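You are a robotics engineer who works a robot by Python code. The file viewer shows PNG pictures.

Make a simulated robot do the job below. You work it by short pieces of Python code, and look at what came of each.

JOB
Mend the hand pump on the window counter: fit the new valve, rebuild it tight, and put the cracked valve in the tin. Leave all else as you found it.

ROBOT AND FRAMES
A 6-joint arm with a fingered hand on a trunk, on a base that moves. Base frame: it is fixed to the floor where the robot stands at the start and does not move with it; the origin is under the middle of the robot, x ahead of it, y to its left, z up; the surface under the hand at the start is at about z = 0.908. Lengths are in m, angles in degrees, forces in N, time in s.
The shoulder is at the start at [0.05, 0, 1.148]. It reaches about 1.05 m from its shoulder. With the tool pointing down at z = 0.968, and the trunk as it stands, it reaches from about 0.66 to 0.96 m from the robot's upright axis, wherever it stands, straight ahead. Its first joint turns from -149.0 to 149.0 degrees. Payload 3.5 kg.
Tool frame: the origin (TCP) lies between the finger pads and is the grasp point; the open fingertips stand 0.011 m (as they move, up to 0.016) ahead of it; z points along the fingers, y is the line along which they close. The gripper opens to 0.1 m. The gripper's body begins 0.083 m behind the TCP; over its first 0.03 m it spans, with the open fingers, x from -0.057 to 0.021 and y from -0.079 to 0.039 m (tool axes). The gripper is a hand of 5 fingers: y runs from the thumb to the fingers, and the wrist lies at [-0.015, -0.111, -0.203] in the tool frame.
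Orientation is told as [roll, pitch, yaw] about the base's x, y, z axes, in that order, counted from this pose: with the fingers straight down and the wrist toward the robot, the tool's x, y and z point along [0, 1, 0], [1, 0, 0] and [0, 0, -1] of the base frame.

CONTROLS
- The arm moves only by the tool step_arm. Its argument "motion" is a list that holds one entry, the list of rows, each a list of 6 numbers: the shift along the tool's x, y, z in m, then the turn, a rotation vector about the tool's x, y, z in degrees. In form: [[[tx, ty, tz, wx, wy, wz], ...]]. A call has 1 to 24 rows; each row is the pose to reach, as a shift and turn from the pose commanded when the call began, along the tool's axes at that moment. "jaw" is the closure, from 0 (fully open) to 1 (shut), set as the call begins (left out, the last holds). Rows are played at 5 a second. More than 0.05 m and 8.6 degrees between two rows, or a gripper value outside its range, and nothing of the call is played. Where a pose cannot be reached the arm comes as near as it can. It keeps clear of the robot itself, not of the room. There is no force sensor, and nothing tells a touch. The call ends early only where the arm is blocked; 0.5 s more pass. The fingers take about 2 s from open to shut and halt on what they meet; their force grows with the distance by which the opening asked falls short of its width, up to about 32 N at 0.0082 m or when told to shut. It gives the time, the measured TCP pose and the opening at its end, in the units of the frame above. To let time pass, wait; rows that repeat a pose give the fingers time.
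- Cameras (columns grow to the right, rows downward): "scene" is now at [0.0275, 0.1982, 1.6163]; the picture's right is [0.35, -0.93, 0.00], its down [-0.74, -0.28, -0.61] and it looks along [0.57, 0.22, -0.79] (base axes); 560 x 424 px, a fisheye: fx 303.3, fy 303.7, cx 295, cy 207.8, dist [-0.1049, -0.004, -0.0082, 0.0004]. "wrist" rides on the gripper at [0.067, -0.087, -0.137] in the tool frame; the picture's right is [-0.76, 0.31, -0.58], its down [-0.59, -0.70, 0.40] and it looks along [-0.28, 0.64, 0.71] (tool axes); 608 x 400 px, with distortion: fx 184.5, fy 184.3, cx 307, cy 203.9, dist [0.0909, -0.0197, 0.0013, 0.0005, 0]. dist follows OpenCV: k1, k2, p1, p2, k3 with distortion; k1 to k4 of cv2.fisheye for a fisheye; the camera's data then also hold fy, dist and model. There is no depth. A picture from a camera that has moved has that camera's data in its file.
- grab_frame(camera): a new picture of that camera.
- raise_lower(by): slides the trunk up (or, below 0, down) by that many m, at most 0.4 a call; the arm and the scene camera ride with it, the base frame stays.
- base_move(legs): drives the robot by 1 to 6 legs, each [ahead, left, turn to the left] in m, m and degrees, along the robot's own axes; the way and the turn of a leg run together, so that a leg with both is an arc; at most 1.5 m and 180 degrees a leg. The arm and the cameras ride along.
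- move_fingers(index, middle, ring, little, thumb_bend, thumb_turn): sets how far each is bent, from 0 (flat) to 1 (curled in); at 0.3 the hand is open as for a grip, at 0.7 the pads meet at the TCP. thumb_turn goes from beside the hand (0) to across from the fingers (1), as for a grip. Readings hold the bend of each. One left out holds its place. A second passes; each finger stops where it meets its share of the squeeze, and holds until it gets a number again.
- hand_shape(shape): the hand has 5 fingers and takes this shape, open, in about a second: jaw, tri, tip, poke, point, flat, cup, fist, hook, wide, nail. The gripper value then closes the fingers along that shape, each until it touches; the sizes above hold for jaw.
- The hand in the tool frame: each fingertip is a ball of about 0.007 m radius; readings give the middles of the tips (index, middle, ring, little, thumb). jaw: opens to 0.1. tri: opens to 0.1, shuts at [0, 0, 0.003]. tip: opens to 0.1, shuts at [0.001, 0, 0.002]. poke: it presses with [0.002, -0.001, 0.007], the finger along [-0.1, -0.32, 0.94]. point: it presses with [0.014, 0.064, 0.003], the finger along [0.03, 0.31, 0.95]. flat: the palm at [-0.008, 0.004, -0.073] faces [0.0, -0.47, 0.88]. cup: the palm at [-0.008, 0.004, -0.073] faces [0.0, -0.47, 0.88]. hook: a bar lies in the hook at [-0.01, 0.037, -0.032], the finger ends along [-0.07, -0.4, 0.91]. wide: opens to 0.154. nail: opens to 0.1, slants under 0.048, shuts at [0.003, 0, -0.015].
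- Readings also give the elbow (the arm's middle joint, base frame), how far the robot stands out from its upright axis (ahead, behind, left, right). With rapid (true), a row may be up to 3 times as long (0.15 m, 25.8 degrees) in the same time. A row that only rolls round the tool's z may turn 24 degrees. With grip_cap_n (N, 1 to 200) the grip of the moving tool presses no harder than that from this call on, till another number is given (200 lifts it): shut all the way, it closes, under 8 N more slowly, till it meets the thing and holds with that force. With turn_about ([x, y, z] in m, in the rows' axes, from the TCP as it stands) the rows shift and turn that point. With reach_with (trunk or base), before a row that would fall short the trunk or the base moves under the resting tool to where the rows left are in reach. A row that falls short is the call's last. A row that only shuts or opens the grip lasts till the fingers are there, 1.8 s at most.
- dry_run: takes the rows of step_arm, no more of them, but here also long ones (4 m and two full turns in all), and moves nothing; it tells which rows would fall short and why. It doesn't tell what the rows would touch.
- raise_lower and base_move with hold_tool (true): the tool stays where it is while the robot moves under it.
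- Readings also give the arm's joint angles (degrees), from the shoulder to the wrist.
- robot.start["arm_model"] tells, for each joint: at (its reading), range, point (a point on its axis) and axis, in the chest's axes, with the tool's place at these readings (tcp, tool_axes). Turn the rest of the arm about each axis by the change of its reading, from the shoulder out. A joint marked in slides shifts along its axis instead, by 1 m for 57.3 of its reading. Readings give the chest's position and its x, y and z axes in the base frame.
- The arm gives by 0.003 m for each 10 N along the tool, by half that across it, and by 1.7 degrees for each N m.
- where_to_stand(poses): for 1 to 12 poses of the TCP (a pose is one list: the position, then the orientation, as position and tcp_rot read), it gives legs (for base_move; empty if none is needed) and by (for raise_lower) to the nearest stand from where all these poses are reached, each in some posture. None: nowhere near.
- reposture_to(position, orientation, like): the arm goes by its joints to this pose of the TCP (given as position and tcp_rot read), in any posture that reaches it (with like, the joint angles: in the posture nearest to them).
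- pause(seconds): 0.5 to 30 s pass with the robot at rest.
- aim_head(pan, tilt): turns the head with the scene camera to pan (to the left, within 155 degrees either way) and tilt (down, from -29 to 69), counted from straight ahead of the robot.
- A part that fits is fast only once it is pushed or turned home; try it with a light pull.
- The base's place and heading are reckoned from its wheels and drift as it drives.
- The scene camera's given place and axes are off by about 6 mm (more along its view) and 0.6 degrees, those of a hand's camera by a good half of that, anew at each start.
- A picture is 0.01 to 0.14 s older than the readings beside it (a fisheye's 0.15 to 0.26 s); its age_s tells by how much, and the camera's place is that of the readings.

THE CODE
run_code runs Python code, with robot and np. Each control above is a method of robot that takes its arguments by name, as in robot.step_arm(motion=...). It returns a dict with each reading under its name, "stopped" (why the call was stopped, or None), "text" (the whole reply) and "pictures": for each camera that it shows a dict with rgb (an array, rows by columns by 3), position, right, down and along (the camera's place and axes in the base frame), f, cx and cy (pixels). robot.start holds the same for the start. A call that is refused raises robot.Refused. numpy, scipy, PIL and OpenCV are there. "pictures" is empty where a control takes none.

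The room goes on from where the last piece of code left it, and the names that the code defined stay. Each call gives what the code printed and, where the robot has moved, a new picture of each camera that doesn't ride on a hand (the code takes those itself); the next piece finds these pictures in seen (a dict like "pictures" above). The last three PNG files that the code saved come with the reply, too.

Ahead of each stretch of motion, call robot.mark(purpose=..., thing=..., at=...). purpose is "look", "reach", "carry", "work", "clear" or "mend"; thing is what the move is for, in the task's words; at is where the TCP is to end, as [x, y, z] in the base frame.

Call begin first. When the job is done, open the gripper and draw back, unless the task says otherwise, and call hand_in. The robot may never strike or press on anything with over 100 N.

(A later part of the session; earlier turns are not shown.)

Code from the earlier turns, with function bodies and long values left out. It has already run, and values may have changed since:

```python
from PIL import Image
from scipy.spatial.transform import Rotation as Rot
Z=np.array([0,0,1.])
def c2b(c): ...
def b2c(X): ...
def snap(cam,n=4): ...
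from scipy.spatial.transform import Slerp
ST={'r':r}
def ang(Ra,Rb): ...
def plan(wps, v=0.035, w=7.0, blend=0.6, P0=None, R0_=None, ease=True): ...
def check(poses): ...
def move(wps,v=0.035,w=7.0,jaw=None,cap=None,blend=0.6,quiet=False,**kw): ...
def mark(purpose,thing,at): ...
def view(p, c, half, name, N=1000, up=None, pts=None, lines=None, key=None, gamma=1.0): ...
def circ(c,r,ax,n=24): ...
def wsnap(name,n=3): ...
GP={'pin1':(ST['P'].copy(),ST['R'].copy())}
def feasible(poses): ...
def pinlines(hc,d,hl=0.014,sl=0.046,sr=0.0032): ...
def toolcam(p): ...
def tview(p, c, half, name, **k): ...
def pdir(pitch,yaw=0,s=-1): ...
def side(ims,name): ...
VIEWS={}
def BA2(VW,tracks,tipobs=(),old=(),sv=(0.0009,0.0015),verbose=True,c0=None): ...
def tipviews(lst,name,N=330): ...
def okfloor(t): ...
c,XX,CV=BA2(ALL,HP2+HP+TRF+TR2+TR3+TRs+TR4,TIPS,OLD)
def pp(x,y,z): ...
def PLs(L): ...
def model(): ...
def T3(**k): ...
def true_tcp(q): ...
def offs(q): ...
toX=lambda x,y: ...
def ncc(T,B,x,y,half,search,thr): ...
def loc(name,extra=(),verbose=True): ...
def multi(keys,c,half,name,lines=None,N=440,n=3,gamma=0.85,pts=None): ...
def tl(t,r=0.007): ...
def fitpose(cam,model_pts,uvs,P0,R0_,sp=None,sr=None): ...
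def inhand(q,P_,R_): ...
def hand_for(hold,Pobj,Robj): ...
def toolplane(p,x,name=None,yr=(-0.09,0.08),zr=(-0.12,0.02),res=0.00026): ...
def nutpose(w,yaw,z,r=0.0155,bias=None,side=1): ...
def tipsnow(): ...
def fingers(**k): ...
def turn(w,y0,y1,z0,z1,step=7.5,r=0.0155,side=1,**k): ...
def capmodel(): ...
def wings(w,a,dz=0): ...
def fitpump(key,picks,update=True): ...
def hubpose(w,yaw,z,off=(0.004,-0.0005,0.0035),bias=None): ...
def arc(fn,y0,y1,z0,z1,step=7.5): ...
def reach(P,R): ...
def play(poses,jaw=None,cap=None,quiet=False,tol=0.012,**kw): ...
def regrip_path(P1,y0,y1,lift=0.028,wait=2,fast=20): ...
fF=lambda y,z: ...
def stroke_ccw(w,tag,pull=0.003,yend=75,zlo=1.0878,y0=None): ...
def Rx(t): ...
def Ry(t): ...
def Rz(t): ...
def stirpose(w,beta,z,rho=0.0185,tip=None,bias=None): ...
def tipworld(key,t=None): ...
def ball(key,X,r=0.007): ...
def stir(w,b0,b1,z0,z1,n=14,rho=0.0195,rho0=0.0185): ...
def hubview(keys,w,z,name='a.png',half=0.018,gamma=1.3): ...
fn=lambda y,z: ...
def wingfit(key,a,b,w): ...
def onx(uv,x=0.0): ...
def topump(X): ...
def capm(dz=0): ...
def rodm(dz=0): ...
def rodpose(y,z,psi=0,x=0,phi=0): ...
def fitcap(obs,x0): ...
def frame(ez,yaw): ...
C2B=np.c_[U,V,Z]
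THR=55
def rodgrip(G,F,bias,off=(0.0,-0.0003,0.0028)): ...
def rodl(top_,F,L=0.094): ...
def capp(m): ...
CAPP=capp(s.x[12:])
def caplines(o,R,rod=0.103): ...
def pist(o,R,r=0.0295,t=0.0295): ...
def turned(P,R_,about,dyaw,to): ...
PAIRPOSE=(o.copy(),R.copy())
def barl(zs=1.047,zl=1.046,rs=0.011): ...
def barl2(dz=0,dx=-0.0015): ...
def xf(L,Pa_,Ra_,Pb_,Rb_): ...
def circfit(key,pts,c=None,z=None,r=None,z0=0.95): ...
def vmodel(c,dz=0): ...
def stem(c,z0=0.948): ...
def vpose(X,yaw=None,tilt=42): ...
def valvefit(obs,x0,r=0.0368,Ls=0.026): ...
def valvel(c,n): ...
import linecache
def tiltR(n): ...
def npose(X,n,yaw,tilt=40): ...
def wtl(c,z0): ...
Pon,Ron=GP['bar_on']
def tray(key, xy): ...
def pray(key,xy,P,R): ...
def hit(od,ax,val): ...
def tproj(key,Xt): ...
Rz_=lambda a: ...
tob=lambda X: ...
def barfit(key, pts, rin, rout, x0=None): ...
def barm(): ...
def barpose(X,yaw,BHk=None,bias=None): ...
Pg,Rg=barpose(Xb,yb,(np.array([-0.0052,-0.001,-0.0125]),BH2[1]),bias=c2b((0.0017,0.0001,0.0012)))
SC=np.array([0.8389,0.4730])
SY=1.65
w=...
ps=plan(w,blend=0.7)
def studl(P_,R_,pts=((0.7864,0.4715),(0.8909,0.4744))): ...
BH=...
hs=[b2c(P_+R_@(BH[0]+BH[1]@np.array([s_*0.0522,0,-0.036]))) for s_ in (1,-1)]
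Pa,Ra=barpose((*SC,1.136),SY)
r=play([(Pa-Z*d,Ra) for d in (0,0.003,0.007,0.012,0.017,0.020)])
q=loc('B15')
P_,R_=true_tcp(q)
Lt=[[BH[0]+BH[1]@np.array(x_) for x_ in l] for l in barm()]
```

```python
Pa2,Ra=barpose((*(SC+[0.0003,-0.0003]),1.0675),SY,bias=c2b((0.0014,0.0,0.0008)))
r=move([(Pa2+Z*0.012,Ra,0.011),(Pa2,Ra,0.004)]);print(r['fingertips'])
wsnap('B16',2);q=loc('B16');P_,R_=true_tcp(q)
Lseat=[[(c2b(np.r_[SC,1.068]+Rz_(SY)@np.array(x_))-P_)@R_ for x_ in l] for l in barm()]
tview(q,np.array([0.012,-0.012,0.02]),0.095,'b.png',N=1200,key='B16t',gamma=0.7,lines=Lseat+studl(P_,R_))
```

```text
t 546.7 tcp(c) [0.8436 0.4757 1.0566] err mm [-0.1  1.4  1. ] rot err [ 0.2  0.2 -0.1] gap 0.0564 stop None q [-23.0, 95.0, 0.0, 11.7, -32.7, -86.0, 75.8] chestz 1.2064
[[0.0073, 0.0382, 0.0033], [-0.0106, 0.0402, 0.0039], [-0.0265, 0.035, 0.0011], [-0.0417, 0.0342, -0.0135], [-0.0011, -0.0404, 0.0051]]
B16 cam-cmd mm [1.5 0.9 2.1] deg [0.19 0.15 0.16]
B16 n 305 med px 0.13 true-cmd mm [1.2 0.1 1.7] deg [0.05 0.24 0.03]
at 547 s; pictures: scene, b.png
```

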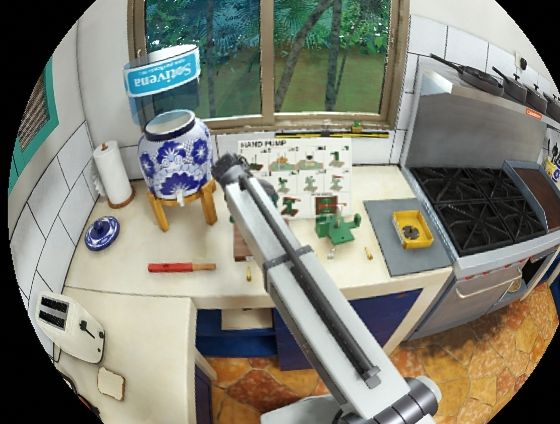

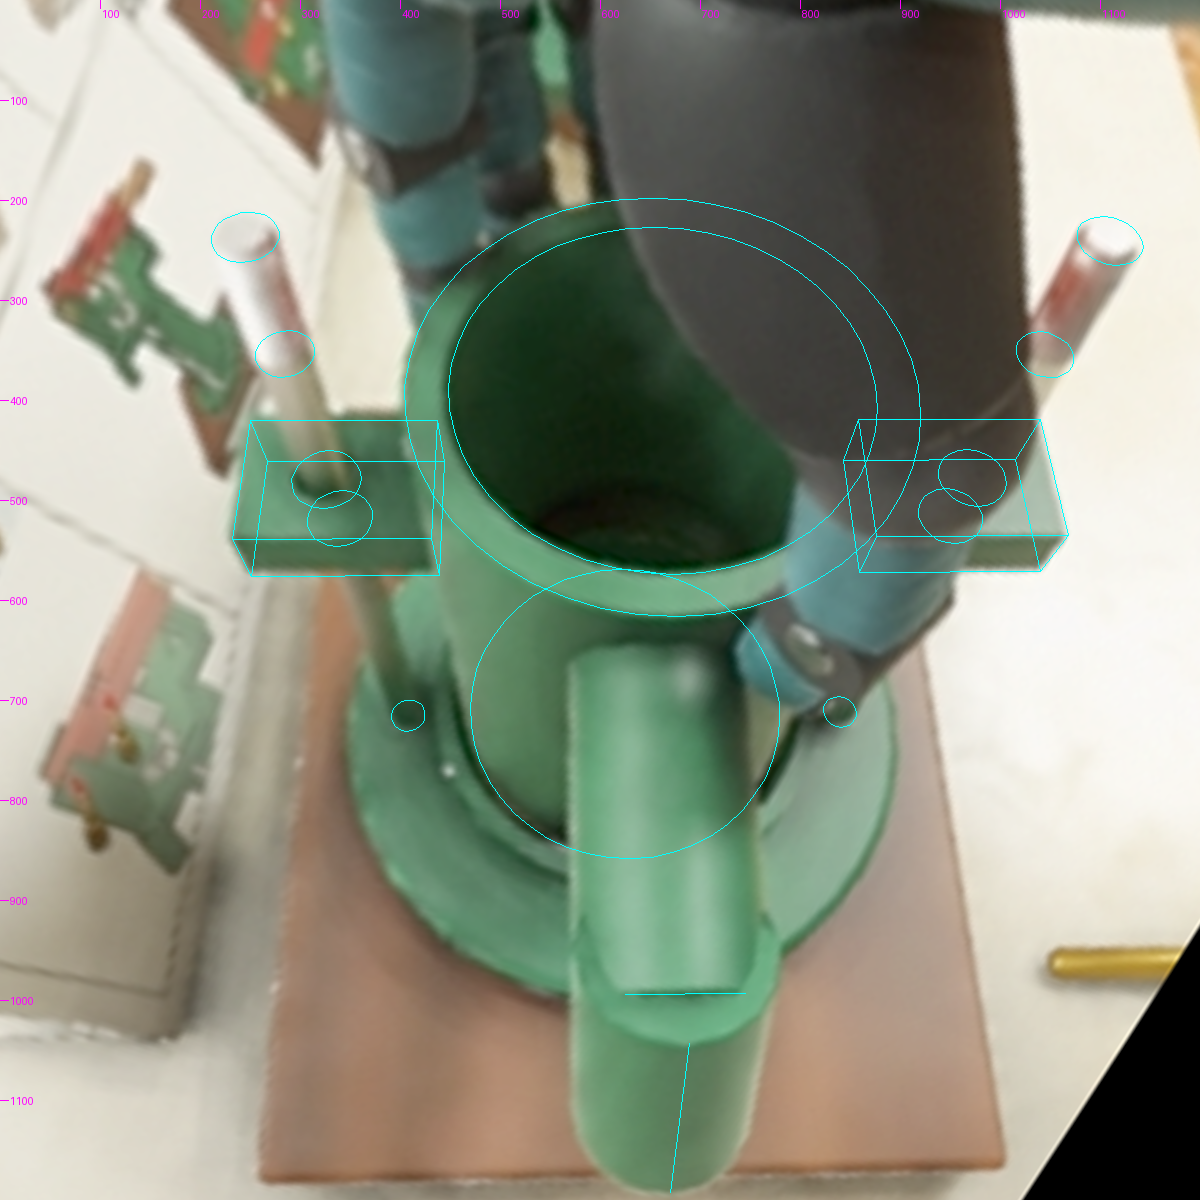

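```python
Pa=ST['P']-Z*0.002;Ra=ST['R'].copy()
play([(Pa,Ra)]*2,quiet=True)
mark('clear','pump barrel',Pa+Z*0.06)
r=play([(Pa,Ra)]*2,jaw=0.05,quiet=True)
wsnap('B17',2);q=loc('B17');P_,R_=true_tcp(q)
Lseat=[[(c2b(np.r_[SC,1.068]+Rz_(SY)@np.array(x_))-P_)@R_ for x_ in l] for l in barm()]
tview(q,np.array([0.012,-0.012,0.02]),0.095,'b.png',N=1000,key='B17t',gamma=0.7,lines=Lseat+studl(P_,R_))
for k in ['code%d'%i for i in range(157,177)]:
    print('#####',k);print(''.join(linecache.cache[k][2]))
```

```text
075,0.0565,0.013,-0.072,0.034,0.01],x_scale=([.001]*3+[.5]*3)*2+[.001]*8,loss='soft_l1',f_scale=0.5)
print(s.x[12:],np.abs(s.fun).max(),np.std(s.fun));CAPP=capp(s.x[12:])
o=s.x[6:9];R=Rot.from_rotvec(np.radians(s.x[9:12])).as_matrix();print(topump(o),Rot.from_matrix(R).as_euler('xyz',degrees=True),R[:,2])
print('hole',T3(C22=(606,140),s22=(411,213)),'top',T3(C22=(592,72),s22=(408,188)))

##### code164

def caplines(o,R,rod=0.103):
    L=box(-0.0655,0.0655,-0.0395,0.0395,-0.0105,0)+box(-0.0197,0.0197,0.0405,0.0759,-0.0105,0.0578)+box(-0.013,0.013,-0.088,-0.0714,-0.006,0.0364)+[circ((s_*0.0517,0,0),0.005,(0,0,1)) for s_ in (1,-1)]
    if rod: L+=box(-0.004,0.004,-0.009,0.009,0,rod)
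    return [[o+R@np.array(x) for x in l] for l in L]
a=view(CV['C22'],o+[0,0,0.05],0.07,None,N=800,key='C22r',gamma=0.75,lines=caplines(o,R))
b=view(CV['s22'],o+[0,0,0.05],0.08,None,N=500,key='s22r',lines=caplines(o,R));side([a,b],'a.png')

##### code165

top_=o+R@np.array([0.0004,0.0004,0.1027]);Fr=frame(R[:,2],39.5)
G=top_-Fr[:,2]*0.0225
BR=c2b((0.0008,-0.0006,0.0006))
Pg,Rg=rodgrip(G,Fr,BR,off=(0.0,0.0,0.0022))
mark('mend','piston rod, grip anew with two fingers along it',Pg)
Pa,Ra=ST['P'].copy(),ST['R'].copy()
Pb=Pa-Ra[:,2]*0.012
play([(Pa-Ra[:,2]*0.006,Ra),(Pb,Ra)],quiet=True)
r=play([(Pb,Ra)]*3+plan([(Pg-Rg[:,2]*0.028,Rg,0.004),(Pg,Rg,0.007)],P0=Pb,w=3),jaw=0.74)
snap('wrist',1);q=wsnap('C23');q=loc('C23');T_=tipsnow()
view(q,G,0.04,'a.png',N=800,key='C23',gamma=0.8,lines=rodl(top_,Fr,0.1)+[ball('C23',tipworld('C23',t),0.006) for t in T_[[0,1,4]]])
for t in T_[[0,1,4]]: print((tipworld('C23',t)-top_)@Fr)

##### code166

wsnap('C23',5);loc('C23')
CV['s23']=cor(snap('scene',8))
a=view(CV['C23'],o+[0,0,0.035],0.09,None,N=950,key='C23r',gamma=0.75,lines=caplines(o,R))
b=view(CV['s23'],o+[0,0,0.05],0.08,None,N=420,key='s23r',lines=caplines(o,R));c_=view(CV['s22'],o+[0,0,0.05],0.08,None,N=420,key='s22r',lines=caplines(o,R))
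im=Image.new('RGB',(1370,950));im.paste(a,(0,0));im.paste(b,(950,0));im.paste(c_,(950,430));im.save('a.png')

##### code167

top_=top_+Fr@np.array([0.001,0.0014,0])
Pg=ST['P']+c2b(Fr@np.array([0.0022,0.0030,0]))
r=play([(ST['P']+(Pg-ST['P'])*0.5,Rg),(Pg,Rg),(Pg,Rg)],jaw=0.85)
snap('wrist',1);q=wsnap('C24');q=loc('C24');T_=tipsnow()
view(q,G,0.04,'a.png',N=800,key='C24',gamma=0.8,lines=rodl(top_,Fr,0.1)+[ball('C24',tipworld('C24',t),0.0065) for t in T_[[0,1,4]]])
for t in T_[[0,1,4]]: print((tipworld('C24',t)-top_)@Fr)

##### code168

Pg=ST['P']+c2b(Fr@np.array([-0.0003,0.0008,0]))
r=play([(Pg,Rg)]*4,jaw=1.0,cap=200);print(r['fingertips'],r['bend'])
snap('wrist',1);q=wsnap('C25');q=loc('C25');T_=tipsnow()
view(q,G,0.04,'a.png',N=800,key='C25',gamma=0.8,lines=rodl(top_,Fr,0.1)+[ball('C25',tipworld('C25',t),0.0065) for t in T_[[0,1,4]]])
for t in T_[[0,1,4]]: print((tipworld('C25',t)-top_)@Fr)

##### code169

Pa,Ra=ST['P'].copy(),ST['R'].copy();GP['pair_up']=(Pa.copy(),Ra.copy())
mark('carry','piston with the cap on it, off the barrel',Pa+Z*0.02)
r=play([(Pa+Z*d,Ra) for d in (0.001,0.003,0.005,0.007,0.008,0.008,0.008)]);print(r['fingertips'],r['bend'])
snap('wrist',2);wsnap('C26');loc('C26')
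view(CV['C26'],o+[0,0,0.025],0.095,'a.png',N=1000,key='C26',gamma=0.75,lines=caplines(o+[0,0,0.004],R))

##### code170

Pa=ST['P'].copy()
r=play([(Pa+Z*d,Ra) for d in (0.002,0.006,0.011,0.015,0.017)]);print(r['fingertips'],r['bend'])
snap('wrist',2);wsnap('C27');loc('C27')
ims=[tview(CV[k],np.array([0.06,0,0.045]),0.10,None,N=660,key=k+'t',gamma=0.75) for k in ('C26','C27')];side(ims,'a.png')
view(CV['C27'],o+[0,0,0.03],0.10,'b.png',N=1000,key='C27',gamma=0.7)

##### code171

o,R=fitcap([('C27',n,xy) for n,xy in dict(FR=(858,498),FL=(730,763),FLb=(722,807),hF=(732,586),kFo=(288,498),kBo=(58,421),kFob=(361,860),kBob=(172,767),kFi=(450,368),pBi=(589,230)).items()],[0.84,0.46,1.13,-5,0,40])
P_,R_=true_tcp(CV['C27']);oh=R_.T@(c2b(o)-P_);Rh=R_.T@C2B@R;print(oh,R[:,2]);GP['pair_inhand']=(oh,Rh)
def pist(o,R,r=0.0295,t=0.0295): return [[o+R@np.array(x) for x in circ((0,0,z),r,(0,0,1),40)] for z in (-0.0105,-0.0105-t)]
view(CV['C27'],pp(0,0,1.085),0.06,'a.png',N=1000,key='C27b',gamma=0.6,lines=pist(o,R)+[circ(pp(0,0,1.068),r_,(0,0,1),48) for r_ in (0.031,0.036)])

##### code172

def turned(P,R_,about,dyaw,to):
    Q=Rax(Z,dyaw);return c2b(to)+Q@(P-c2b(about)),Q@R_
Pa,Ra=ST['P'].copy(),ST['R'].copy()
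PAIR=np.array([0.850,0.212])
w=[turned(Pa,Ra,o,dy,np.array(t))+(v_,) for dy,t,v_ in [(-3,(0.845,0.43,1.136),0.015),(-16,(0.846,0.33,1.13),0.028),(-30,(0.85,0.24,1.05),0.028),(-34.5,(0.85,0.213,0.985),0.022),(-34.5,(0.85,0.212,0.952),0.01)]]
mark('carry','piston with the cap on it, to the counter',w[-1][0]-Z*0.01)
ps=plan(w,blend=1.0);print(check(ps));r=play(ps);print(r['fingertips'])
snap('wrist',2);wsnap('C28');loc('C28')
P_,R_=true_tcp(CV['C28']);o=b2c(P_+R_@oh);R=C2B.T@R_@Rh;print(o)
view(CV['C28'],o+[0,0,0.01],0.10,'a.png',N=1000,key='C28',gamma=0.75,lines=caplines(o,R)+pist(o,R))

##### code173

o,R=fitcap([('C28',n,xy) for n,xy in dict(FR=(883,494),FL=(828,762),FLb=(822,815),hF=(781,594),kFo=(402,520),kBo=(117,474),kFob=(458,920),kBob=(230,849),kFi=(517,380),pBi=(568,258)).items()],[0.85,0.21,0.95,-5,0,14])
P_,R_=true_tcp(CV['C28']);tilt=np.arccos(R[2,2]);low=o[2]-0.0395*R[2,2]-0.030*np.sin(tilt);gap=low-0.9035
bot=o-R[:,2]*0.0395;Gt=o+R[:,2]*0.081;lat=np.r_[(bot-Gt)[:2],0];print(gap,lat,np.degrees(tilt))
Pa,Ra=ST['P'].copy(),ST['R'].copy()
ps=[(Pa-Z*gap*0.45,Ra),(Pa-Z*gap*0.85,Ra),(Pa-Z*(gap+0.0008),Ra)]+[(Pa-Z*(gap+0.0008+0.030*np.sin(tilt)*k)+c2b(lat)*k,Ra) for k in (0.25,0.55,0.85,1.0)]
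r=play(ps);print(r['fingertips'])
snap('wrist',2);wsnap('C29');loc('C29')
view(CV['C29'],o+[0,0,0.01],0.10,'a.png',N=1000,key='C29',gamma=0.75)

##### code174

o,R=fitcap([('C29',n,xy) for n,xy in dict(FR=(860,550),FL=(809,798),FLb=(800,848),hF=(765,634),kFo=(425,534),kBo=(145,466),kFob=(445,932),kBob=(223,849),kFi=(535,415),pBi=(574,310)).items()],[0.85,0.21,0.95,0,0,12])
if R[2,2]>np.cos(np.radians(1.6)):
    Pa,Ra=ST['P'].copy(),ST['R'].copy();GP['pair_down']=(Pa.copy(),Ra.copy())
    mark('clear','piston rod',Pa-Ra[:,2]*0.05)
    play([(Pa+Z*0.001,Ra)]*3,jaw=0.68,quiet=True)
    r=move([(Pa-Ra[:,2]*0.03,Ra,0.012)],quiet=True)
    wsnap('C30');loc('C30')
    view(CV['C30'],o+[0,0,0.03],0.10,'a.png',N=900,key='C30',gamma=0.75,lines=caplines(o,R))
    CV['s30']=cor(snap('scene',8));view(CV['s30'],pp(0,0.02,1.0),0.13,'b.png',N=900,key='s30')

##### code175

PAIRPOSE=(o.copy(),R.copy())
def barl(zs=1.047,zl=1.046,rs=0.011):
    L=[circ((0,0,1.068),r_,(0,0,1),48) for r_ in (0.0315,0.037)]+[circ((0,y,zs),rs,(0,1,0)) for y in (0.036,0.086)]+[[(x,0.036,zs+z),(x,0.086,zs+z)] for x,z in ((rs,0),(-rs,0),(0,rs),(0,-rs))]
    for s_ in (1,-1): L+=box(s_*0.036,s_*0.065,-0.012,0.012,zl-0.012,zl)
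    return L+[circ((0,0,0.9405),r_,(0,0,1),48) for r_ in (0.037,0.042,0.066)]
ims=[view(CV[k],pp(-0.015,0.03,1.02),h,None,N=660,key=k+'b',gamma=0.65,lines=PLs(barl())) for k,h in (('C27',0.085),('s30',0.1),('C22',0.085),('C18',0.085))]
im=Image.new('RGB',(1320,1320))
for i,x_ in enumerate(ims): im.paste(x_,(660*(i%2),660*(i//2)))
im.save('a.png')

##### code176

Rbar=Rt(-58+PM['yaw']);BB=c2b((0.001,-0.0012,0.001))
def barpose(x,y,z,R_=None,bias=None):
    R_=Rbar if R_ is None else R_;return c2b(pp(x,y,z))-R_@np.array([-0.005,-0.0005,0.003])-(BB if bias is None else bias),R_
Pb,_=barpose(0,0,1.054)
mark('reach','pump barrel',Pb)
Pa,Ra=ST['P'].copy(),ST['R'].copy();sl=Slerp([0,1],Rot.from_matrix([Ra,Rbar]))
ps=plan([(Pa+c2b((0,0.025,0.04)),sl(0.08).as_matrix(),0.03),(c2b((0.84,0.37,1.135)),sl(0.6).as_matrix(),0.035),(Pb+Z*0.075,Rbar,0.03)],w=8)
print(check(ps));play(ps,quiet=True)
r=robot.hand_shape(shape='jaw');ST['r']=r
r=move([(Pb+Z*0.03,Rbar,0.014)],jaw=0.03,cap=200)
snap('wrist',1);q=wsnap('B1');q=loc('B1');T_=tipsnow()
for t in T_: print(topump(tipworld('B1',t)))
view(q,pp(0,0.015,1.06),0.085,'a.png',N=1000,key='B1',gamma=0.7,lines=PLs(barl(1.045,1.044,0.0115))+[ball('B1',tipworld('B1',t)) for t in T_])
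at 550 s; pictures: scene, b.png
```

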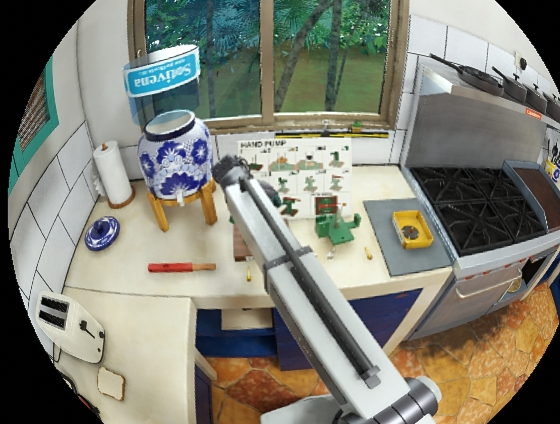

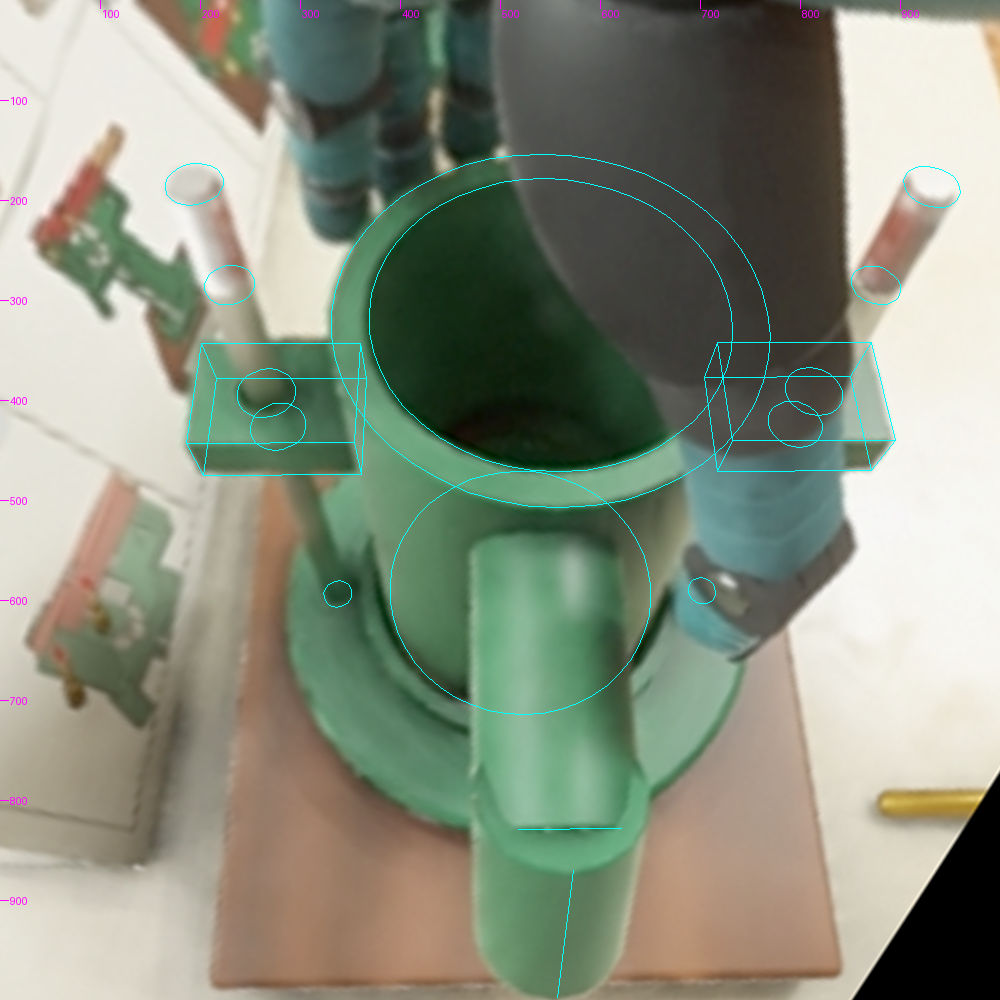

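```python
print(CAPP)
o,R=PAIRPOSE
ims=[view(CV['C27'],np.array([0.84,0.46,1.135]),0.11,None,N=660,key='tmp',gamma=0.75),view(CV['C28'],o+[0,0,0.025],0.11,None,N=660,key='tmp',gamma=0.75),view(CV['C30'],o+[0,0,0.03],0.11,None,N=660,key='tmp',gamma=0.75),view(CV['C22'],np.array([0.84,0.47,1.12]),0.11,None,N=660,key='tmp',gamma=0.75)]
im=Image.new('RGB',(1320,1320))
for i,x_ in enumerate(ims): im.paste(x_,(660*(i%2),660*(i//2)))
im.save('a.png')
for k in ('C25','C26','C27','C28','C29'): print(k,VIEWS[k]['tips'][[0,1,4]].tolist())
```

```text
{'BL': (0.0655, 0.0395, 0), 'BR': (0.0655, -0.0395, 0), 'FR': (-0.0655, -0.0395, 0), 'FL': (-0.0655, 0.0395, 0), 'hB': (0.0517, 0, 0), 'hF': (-0.0517, 0, 0), 'FLb': (-0.0655, 0.0395, np.float64(-0.010721569479650764)), 'kFo': (np.float64(-0.01967036319018734), np.float64(0.07593680914193941), np.float64(0.05776994569027569)), 'kBo': (np.float64(0.01967036319018734), np.float64(0.07593680914193941), np.float64(0.05776994569027569)), 'kFi': (np.float64(-0.01967036319018734), np.float64(0.040545185855662906), np.float64(0.05776994569027569)), 'kFob': (np.float64(-0.01967036319018734), np.float64(0.07593680914193941), np.float64(-0.010721569479650764)), 'kBob': (np.float64(0.01967036319018734), np.float64(0.07593680914193941), np.float64(-0.010721569479650764)), 'pFi': (np.float64(-0.013017022187639503), np.float64(-0.07139489612716242), np.float64(0.03638606644628082)), 'pBi': (np.float64(0.013017022187639503), np.float64(-0.07139489612716242), np.float64(0.03638606644628082))}
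C25 [[0.0071, 0.0089, 0.0026], [-0.0091, 0.0091, 0.0029], [-0.0008, -0.0077, 0.0017]]
C26 [[0.0078, 0.0096, 0.0024], [-0.0073, 0.0078, 0.0031], [0.002, -0.008, 0.0018]]
C27 [[0.0078, 0.0096, 0.0024], [-0.0106, 0.0081, 0.0031], [0.0011, -0.0083, 0.002]]
C28 [[0.0081, 0.0072, 0.0017], [-0.0075, 0.0092, 0.0034], [-0.0026, -0.0085, 0.0025]]
C29 [[0.011, 0.0074, 0.0019], [-0.0082, 0.0086, 0.0032], [-0.0016, -0.0082, 0.0028]]
at 550 s; pictures: a.png
```

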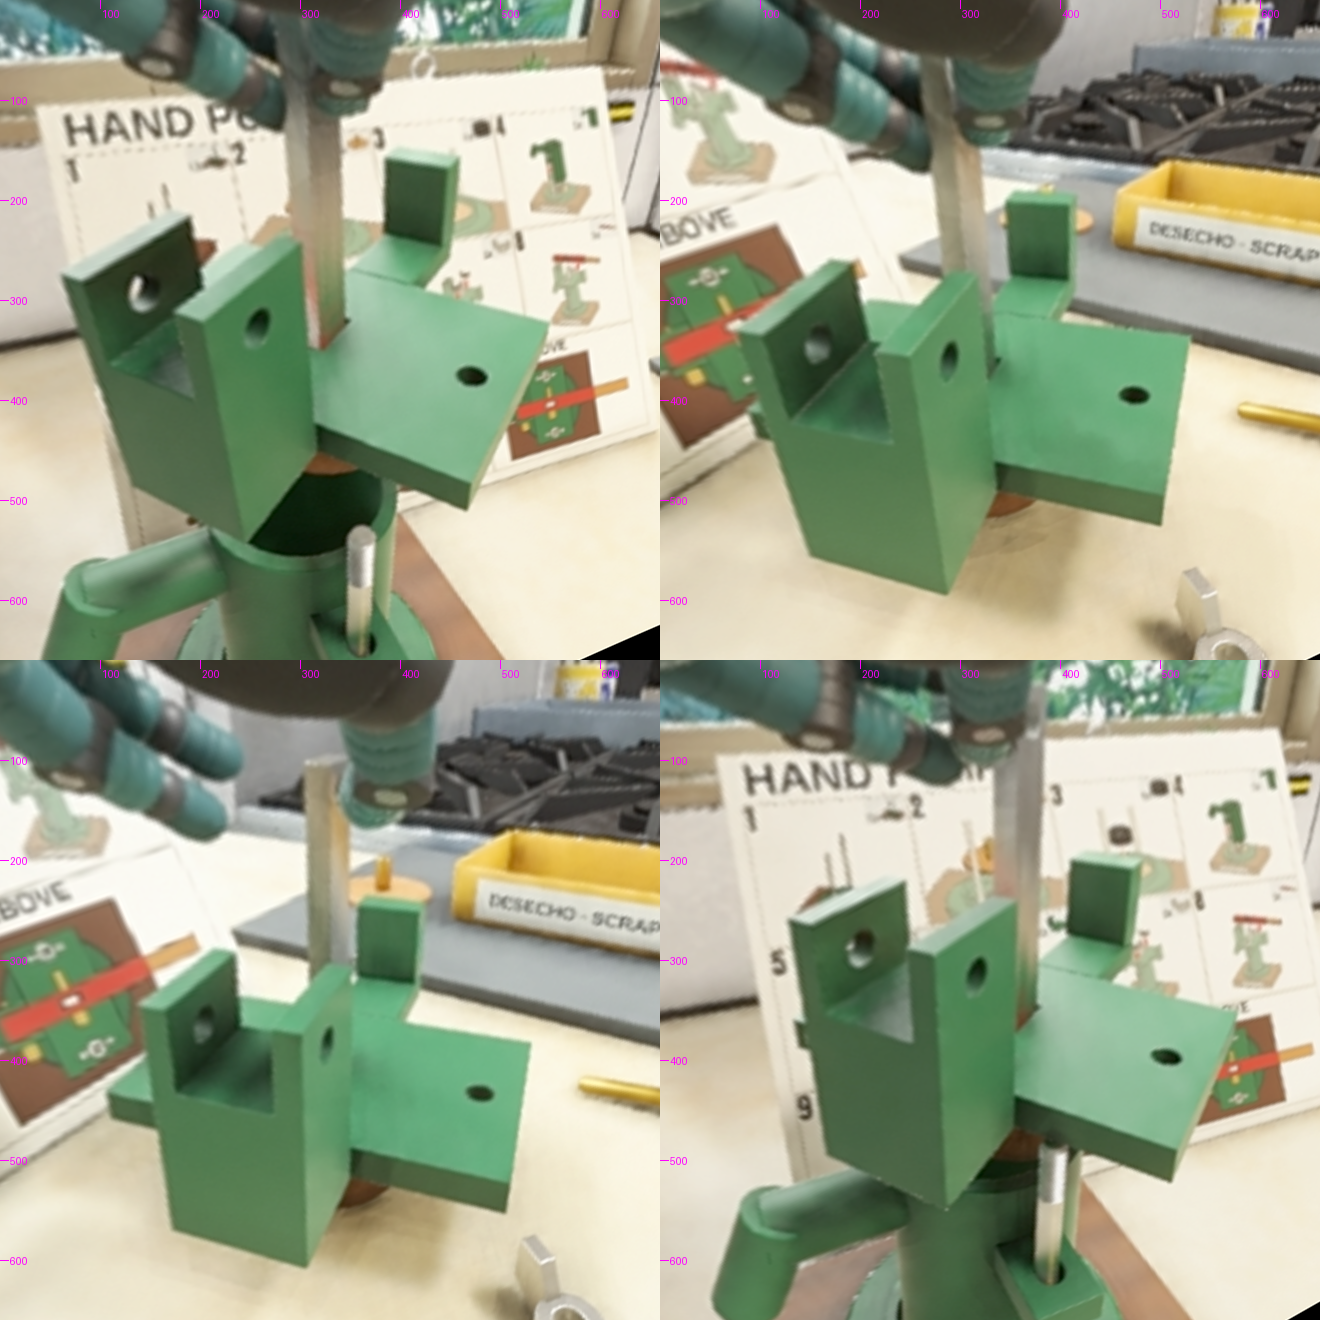

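```python
o,R=PAIRPOSE
Fr=frame(R[:,2],11.6);top_=o+R@np.array([0.0009,0.0012,0.1027]);G=top_-Fr[:,2]*0.0225
BR=c2b((0.001,-0.0006,0.0006))
Pg,Rg=rodgrip(G,Fr,BR,off=(0.0,0.0,0.0022));print(THR,b2c(Pg),b2c(GP['pair_down'][0]),ang(Rg,GP['pair_down'][1]))
mark('reach','piston rod, with the cap on it',Pg)
Pa,Ra=ST['P'].copy(),ST['R'].copy();sl=Slerp([0,1],Rot.from_matrix([Ra,Rg]))
ps=plan([(Pa+Z*0.07,Ra,0.022),(c2b((0.84,0.37,1.135)),sl(0.4).as_matrix(),0.035)],w=8,blend=0.7);print(check(ps));play(ps,quiet=True)
r=robot.hand_shape(shape='tri');ST['r']=r
Ph=Pg-Rg[:,2]*0.028
ps=plan([(Ph+c2b((0,0.02,0.03)),sl(0.92).as_matrix(),0.03),(Ph,Rg,0.014)],w=8,blend=0.7);print(check(ps));play(ps,jaw=0.72,cap=200)
snap('wrist',1);wsnap('D1');q=loc('D1');T_=tipsnow()
view(q,o+[0,0,0.035],0.095,'a.png',N=1100,key='D1',gamma=0.75,lines=caplines(o,R))
```

```text
55 [0.842  0.2152 1.0239] [0.8428 0.2145 1.0248] 6.693192277811407
rows 9; pan -23..-18 lift 95..100 slide 9.9..12.1 r4 -44..-33 pitch -90..-82 r6 39..76
rows 10; pan -18..-9 lift 86..99 slide 4.9..9.6 r4 -57..-45 pitch -80..-48 r6 2..37
t 555.2 tcp(c) [0.8387 0.2367 1.0409] err mm [ 1.4 -1.1  1.2] rot err [ 0.  -0.1 -0.3] gap 0.0296 stop None q [-9.4, 86.0, 0.0, 4.9, -57.3, -48.5, 2.5] chestz 1.2056
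D1 cam-cmd mm [1.1 1.4 1.5] deg [ 0.06 -0.02 -0.21]
D1 n 171 med px 0.21 true-cmd mm [1.  0.5 1.3] deg [-0.07 -0.03 -0.24]
at 555 s; pictures: scene, a.png
```

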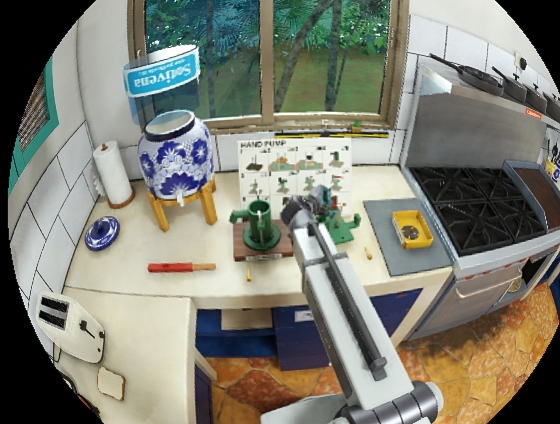

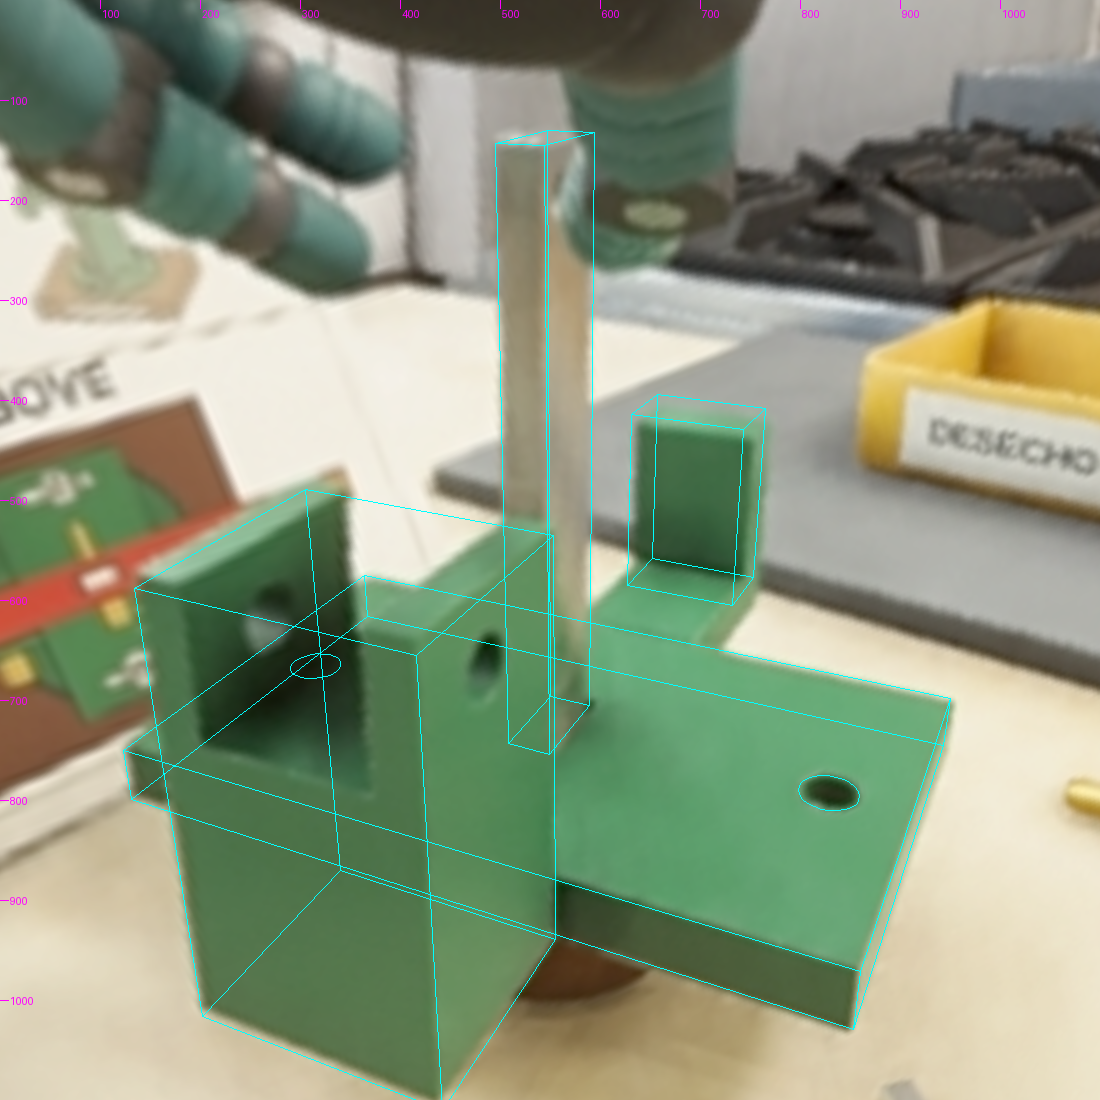

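```python
oh,Rh_=GP['pair_inhand']
for k in ('C26','C27'): print(k,np.round((VIEWS[k]['tips'][[0,1,4]]-oh)@Rh_*1000,1).tolist())
P_,R_=true_tcp(CV['C29']);print('C29',np.round([(b2c(P_+R_@t)-o)@R*1000 for t in VIEWS['C29']['tips'][[0,1,4]]],1).tolist())
print('cap axes in tool',Rh_)
print('planned',np.round([(b2c(Pg+BR+Rg@t)-o)@R*1000 for t in VIEWS['C25']['tips'][[0,1,4]]],1).tolist())
print(Rot.from_matrix(R).as_euler('xyz',degrees=True))
```

```text
C26 [[9.5, 6.5, 76.3], [8.3, -3.8, 87.4], [-7.9, 2.4, 81.3]]
C27 [[9.5, 6.5, 76.3], [8.7, -5.9, 90.0], [-8.2, 1.6, 81.9]]
C29 [[9.7, 6.1, 74.3], [9.7, -6.3, 89.0], [-6.6, -0.2, 84.1]]
cap axes in tool [[-0.0383  0.6402 -0.7672]
 [ 0.9988  0.047  -0.0106]
 [ 0.0293 -0.7667 -0.6413]]
planned [[9.8, 4.9, 74.2], [10.0, -4.6, 87.3], [-6.8, 1.2, 81.1]]
[-0.7245  0.0038 11.5956]
at 555 s; pictures: none, as the robot has not moved
```

```python
BR=c2b((0.0010,0.0002,0.0011))
G=o+R@np.array([0.0004,0.0019,0.0805])
Pg,Rg=rodgrip(G,Fr,BR,off=(0.0,0.0,0.0022))
play(plan([(Pg-Rg[:,2]*0.008,Rg,0.01),(Pg,Rg,0.006)]),quiet=True)
r=play([(Pg,Rg)]*2,jaw=0.85)
wsnap('D2',2);q=loc('D2');T_=tipsnow()
print(np.round([(tipworld('D2',t)-o)@R*1000 for t in T_[[0,1,4]]],1).tolist())
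a=view(q,G,0.04,None,N=680,key='D2',gamma=0.8,lines=caplines(o,R)+[ball('D2',tipworld('D2',t),0.0065) for t in T_[[0,1,4]]])
P_,R_=true_tcp(CV['C24']);b=view(CV['C24'],b2c(P_+R_@np.array([0,0,0.0022])),0.04,None,N=680,key='tmp',gamma=0.8);side([a,b],'a.png')
```

```text
t 558.3 tcp(c) [0.8419 0.2154 1.0237] err mm [0.6 0.4 0. ] rot err [ 0.2  0.  -0.3] gap 0.0129 stop None q [-7.1, 84.4, 0.0, 5.1, -57.6, -45.7, 2.6] chestz 1.2049
D2 cam-cmd mm [1.6 2.4 0.7] deg [ 0.13 -0.06 -0.19]
D2 n 124 med px 0.18 true-cmd mm [0.5 0.6 1.3] deg [ 0.03 -0.   -0.26]
[[15.4, 6.3, 72.2], [15.4, -4.2, 86.1], [-15.7, 1.7, 79.2]]
at 558 s; pictures: scene, a.png
```

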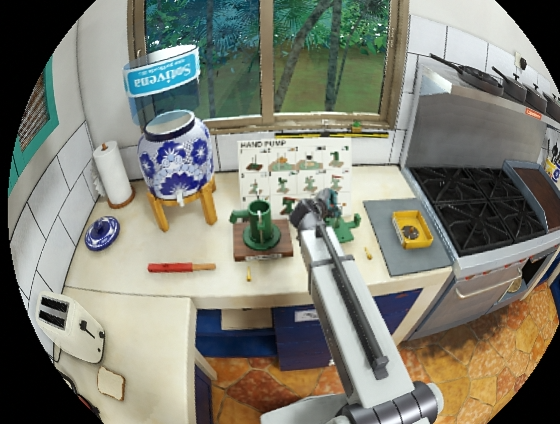

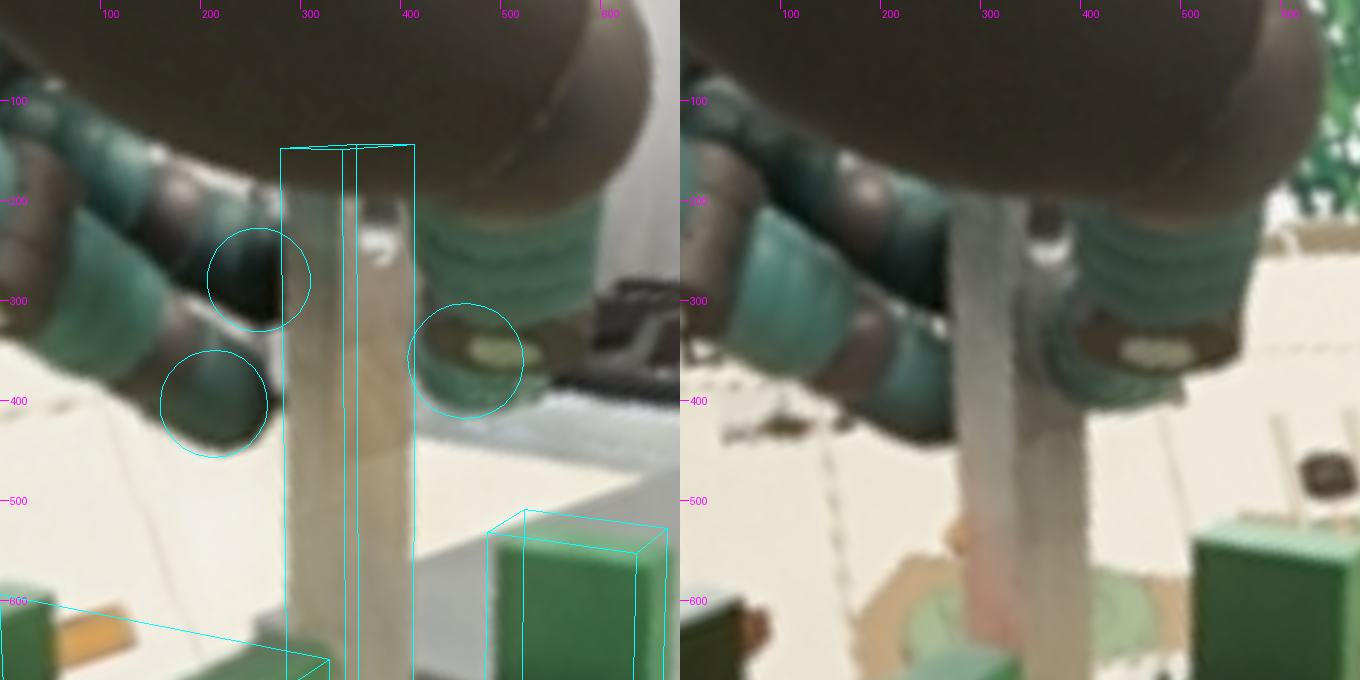

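```python
r=play([(Pg,Rg)]*4,jaw=1.0,cap=200,quiet=True);print(r['fingertips'])
mark('carry','piston with the cap on it, into the barrel',c2b((0.84,0.477,1.16)))
r=play([(Pg+Z*d,Rg) for d in (0.001,0.004,0.009,0.016,0.022,0.025)]);print(r['fingertips'])
snap('wrist',1);wsnap('D3');q=loc('D3')
view(q,o+[0,0,0.04],0.10,'a.png',N=1100,key='D3',gamma=0.75)
```

```text
[[0.0086, 0.0089, 0.0031], [-0.0085, 0.009, 0.0037], [-0.0232, -0.0201, -0.052], [-0.032, -0.0186, -0.0612], [-0.0002, -0.008, 0.0019]]
t 562.6 tcp(c) [0.8414 0.2158 1.0475] err mm [ 0.1  0.7 -1.2] rot err [ 0.1  0.1 -0.4] gap 0.0 stop None q [-7.1, 87.0, 0.0, 4.9, -55.5, -47.1, -0.4] chestz 1.2055
[[0.0086, 0.0089, 0.0031], [-0.0086, 0.0074, 0.0037], [-0.0232, -0.0198, -0.0556], [-0.0319, -0.0166, -0.062], [0.0017, -0.0087, 0.0019]]
D3 cam-cmd mm [ 0.5  1.5 -0.4] deg [ 0.04  0.15 -0.21]
D3 n 127 med px 0.19 true-cmd mm [0.1 0.2 0.7] deg [ 0.    0.15 -0.24]
at 563 s; pictures: scene, a.png
```

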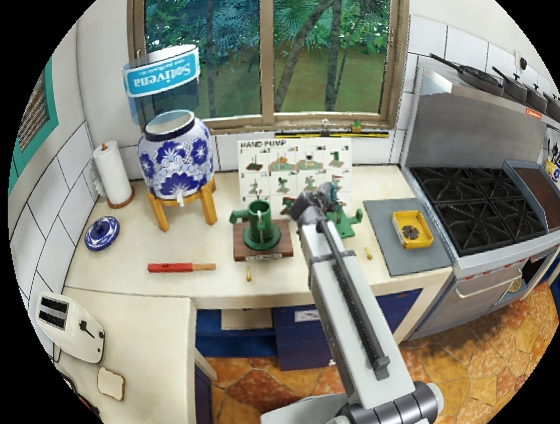

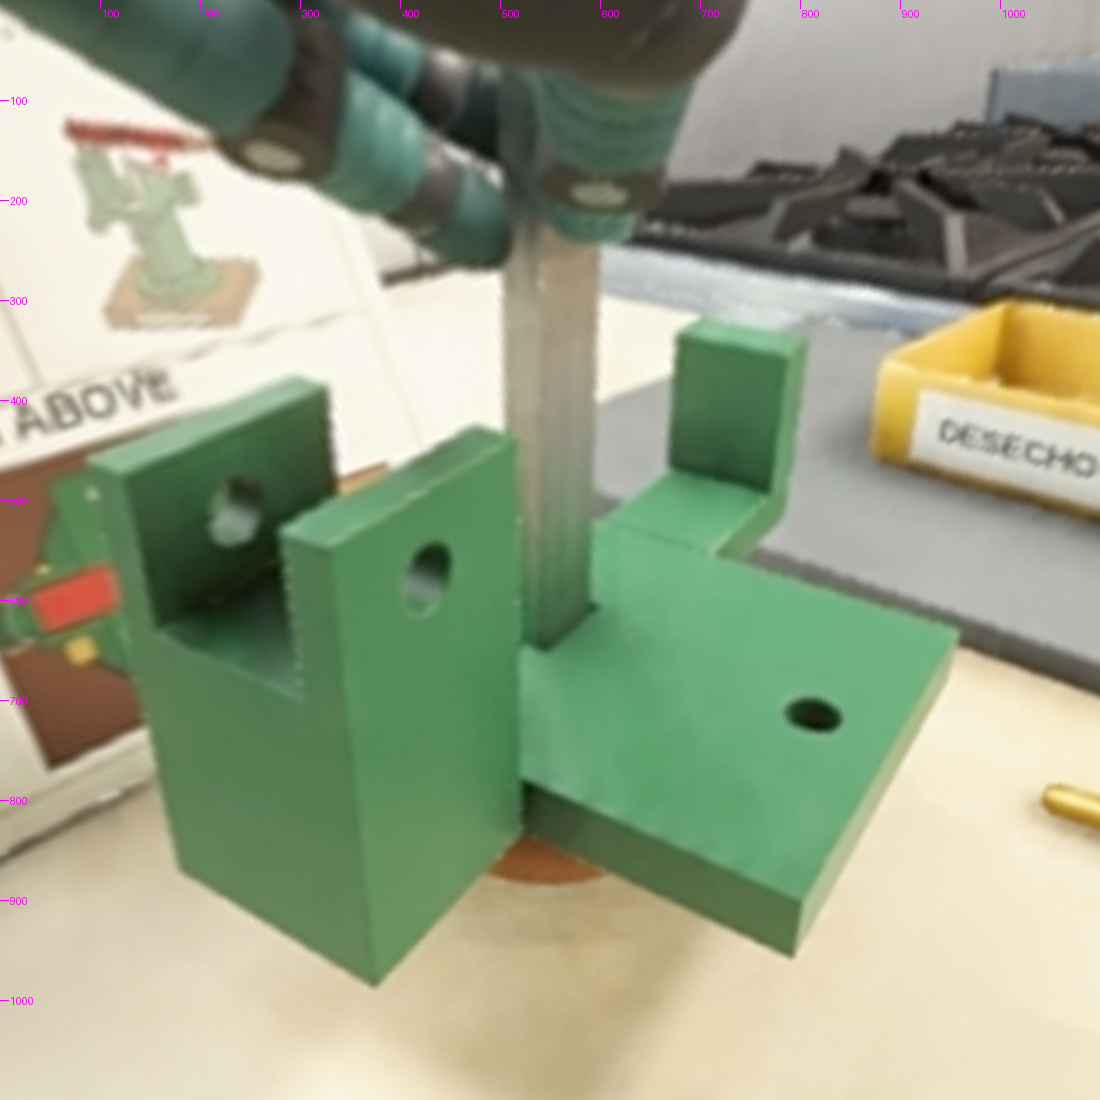

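```python
def cfit(key,pts,x0):
    o_,R_c=fitcap([(key,n,xy) for n,xy in pts.items()],x0)
    P_,R_=true_tcp(CV[key]);oh=R_.T@(c2b(o_)-P_);Rh=R_.T@C2B@R_c
    print('tips in cap frame',np.round((VIEWS[key]['tips'][[0,1,4]]-oh)@Rh*1000,1).tolist(),'ez',R_c[:,2]);return o_,R_c,oh,Rh
o3,R3,oh3,Rh3=cfit('D3',dict(FR=(959,632),FL=(801,902),FLb=(793,957),hF=(814,715),kFo=(330,549),kBo=(88,460),kFob=(375,987),kBob=(181,868),kFi=(517,440)),[0.843,0.21,0.968,0,0,20])
```

```text
o [0.8438 0.2078 0.9662] pump [-0.0072 -0.2656  0.9662] rpy [-1.7 -1.7  7.2] res [-0.2, 0.1, -0.1, 0.3, 0.3, 0.1, -0.1, -0.3, -0.1, -0.3, -0.4, 0.2, 0.1, -0.1, 0.1, -0.3, 0.2, 0.3]
tips in cap frame [[9.4, 8.3, 74.3], [9.1, -2.4, 87.9], [-7.7, 3.9, 81.1]] ez [-0.0328  0.026   0.9991]
at 563 s; pictures: none, as the robot has not moved
```

```python
ims=[tview(CV[k],np.array([0.008,0,0.006]),0.035,None,N=460,key='tmp',gamma=0.8) for k in ('C25','C26','C27','C28','D2','D3')]
im=Image.new('RGB',(1380,920))
for i,x_ in enumerate(ims): im.paste(x_,(460*(i%3),460*(i//3)))
im.save('a.png')
```

```text
at 563 s; pictures: a.png
```

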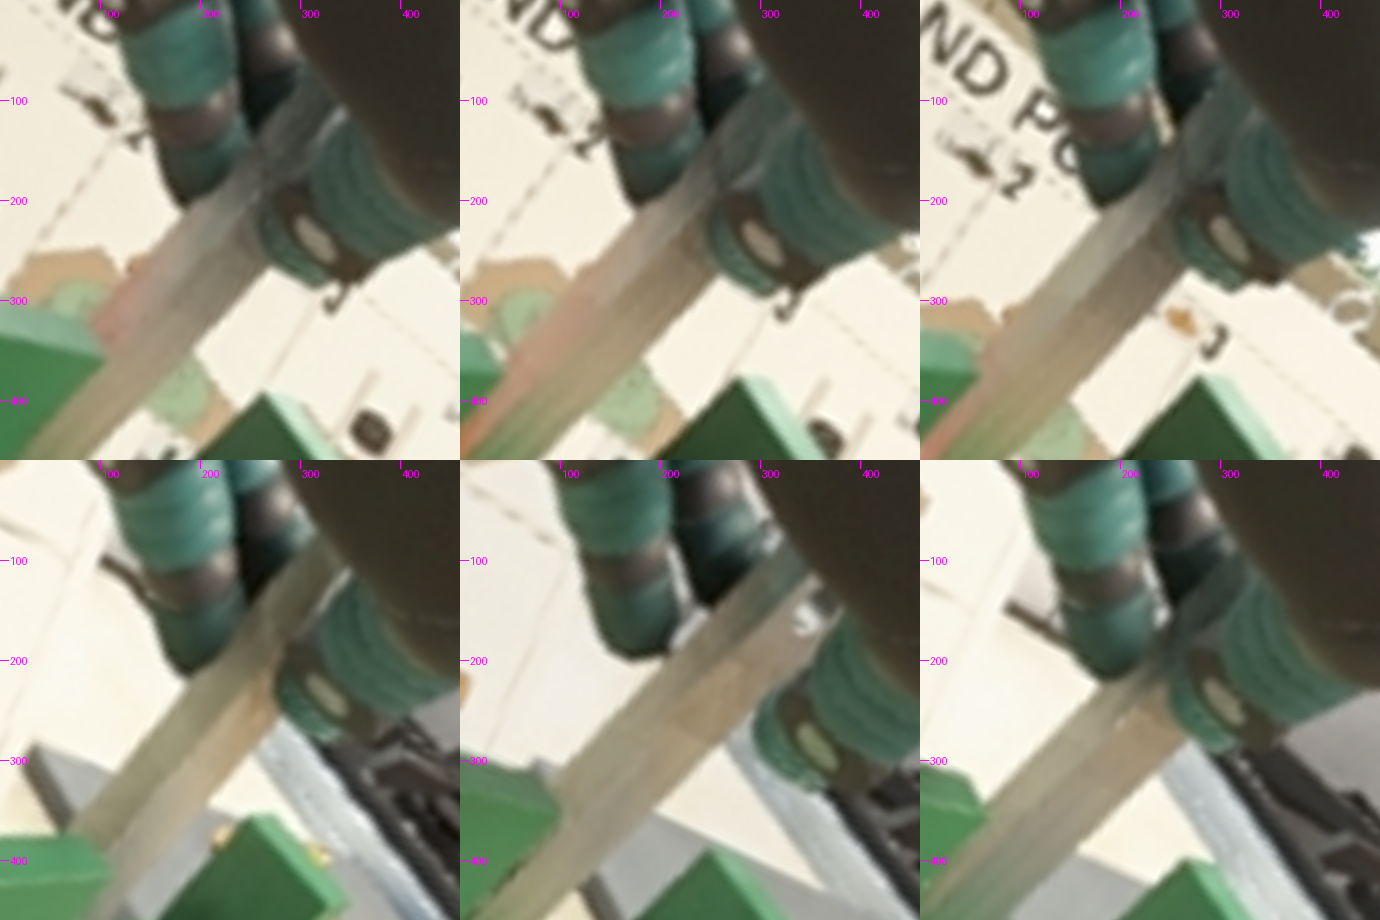

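```python
Pa,Ra=ST['P'].copy(),ST['R'].copy()
w=[turned(Pa,Ra,o3,-3,np.array((0.843,0.25,0.975)))+(0.008,)]
ps=plan(w,blend=1.0);print(check(ps));r=play(ps);print(r['fingertips'])
snap('wrist',1);wsnap('D4');q=loc('D4')
ims=[tview(CV[k],np.array([0.008,0,0.006]),0.035,None,N=460,key='tmp',gamma=0.8) for k in ('C27','D3','D4')];side(ims,'b.png')
P_,R_=true_tcp(q);o4=b2c(P_+R_@oh3);R4_=C2B.T@R_@Rh3
view(q,o4+[0,0,0.017],0.10,'a.png',N=1100,key='D4',gamma=0.75,lines=caplines(o4,R4_))
```

```text
rows 8; pan -12..-7 lift 87..88 slide 4.9..5.7 r4 -58..-55 pitch -54..-47 r6 -1..4
t 564.5 tcp(c) [0.8415 0.2593 1.0575] err mm [0.5 2.  0. ] rot err [ 0.4  0.3 -0. ] gap 0.0 stop None q [-11.8, 88.0, 0.0, 5.6, -57.4, -53.9, 3.5] chestz 1.2055
[[0.0086, 0.0089, 0.0031], [-0.0086, 0.0074, 0.0037], [-0.0232, -0.0198, -0.0556], [-0.0319, -0.0166, -0.062], [0.0012, -0.0082, 0.0013]]
D4 cam-cmd mm [ 2.2  2.6 -0.1] deg [0.34 0.38 0.25]
D4 n 165 med px 0.19 true-cmd mm [0.6 1.1 0.7] deg [0.24 0.38 0.17]
at 565 s; pictures: scene, b.png, a.png
```

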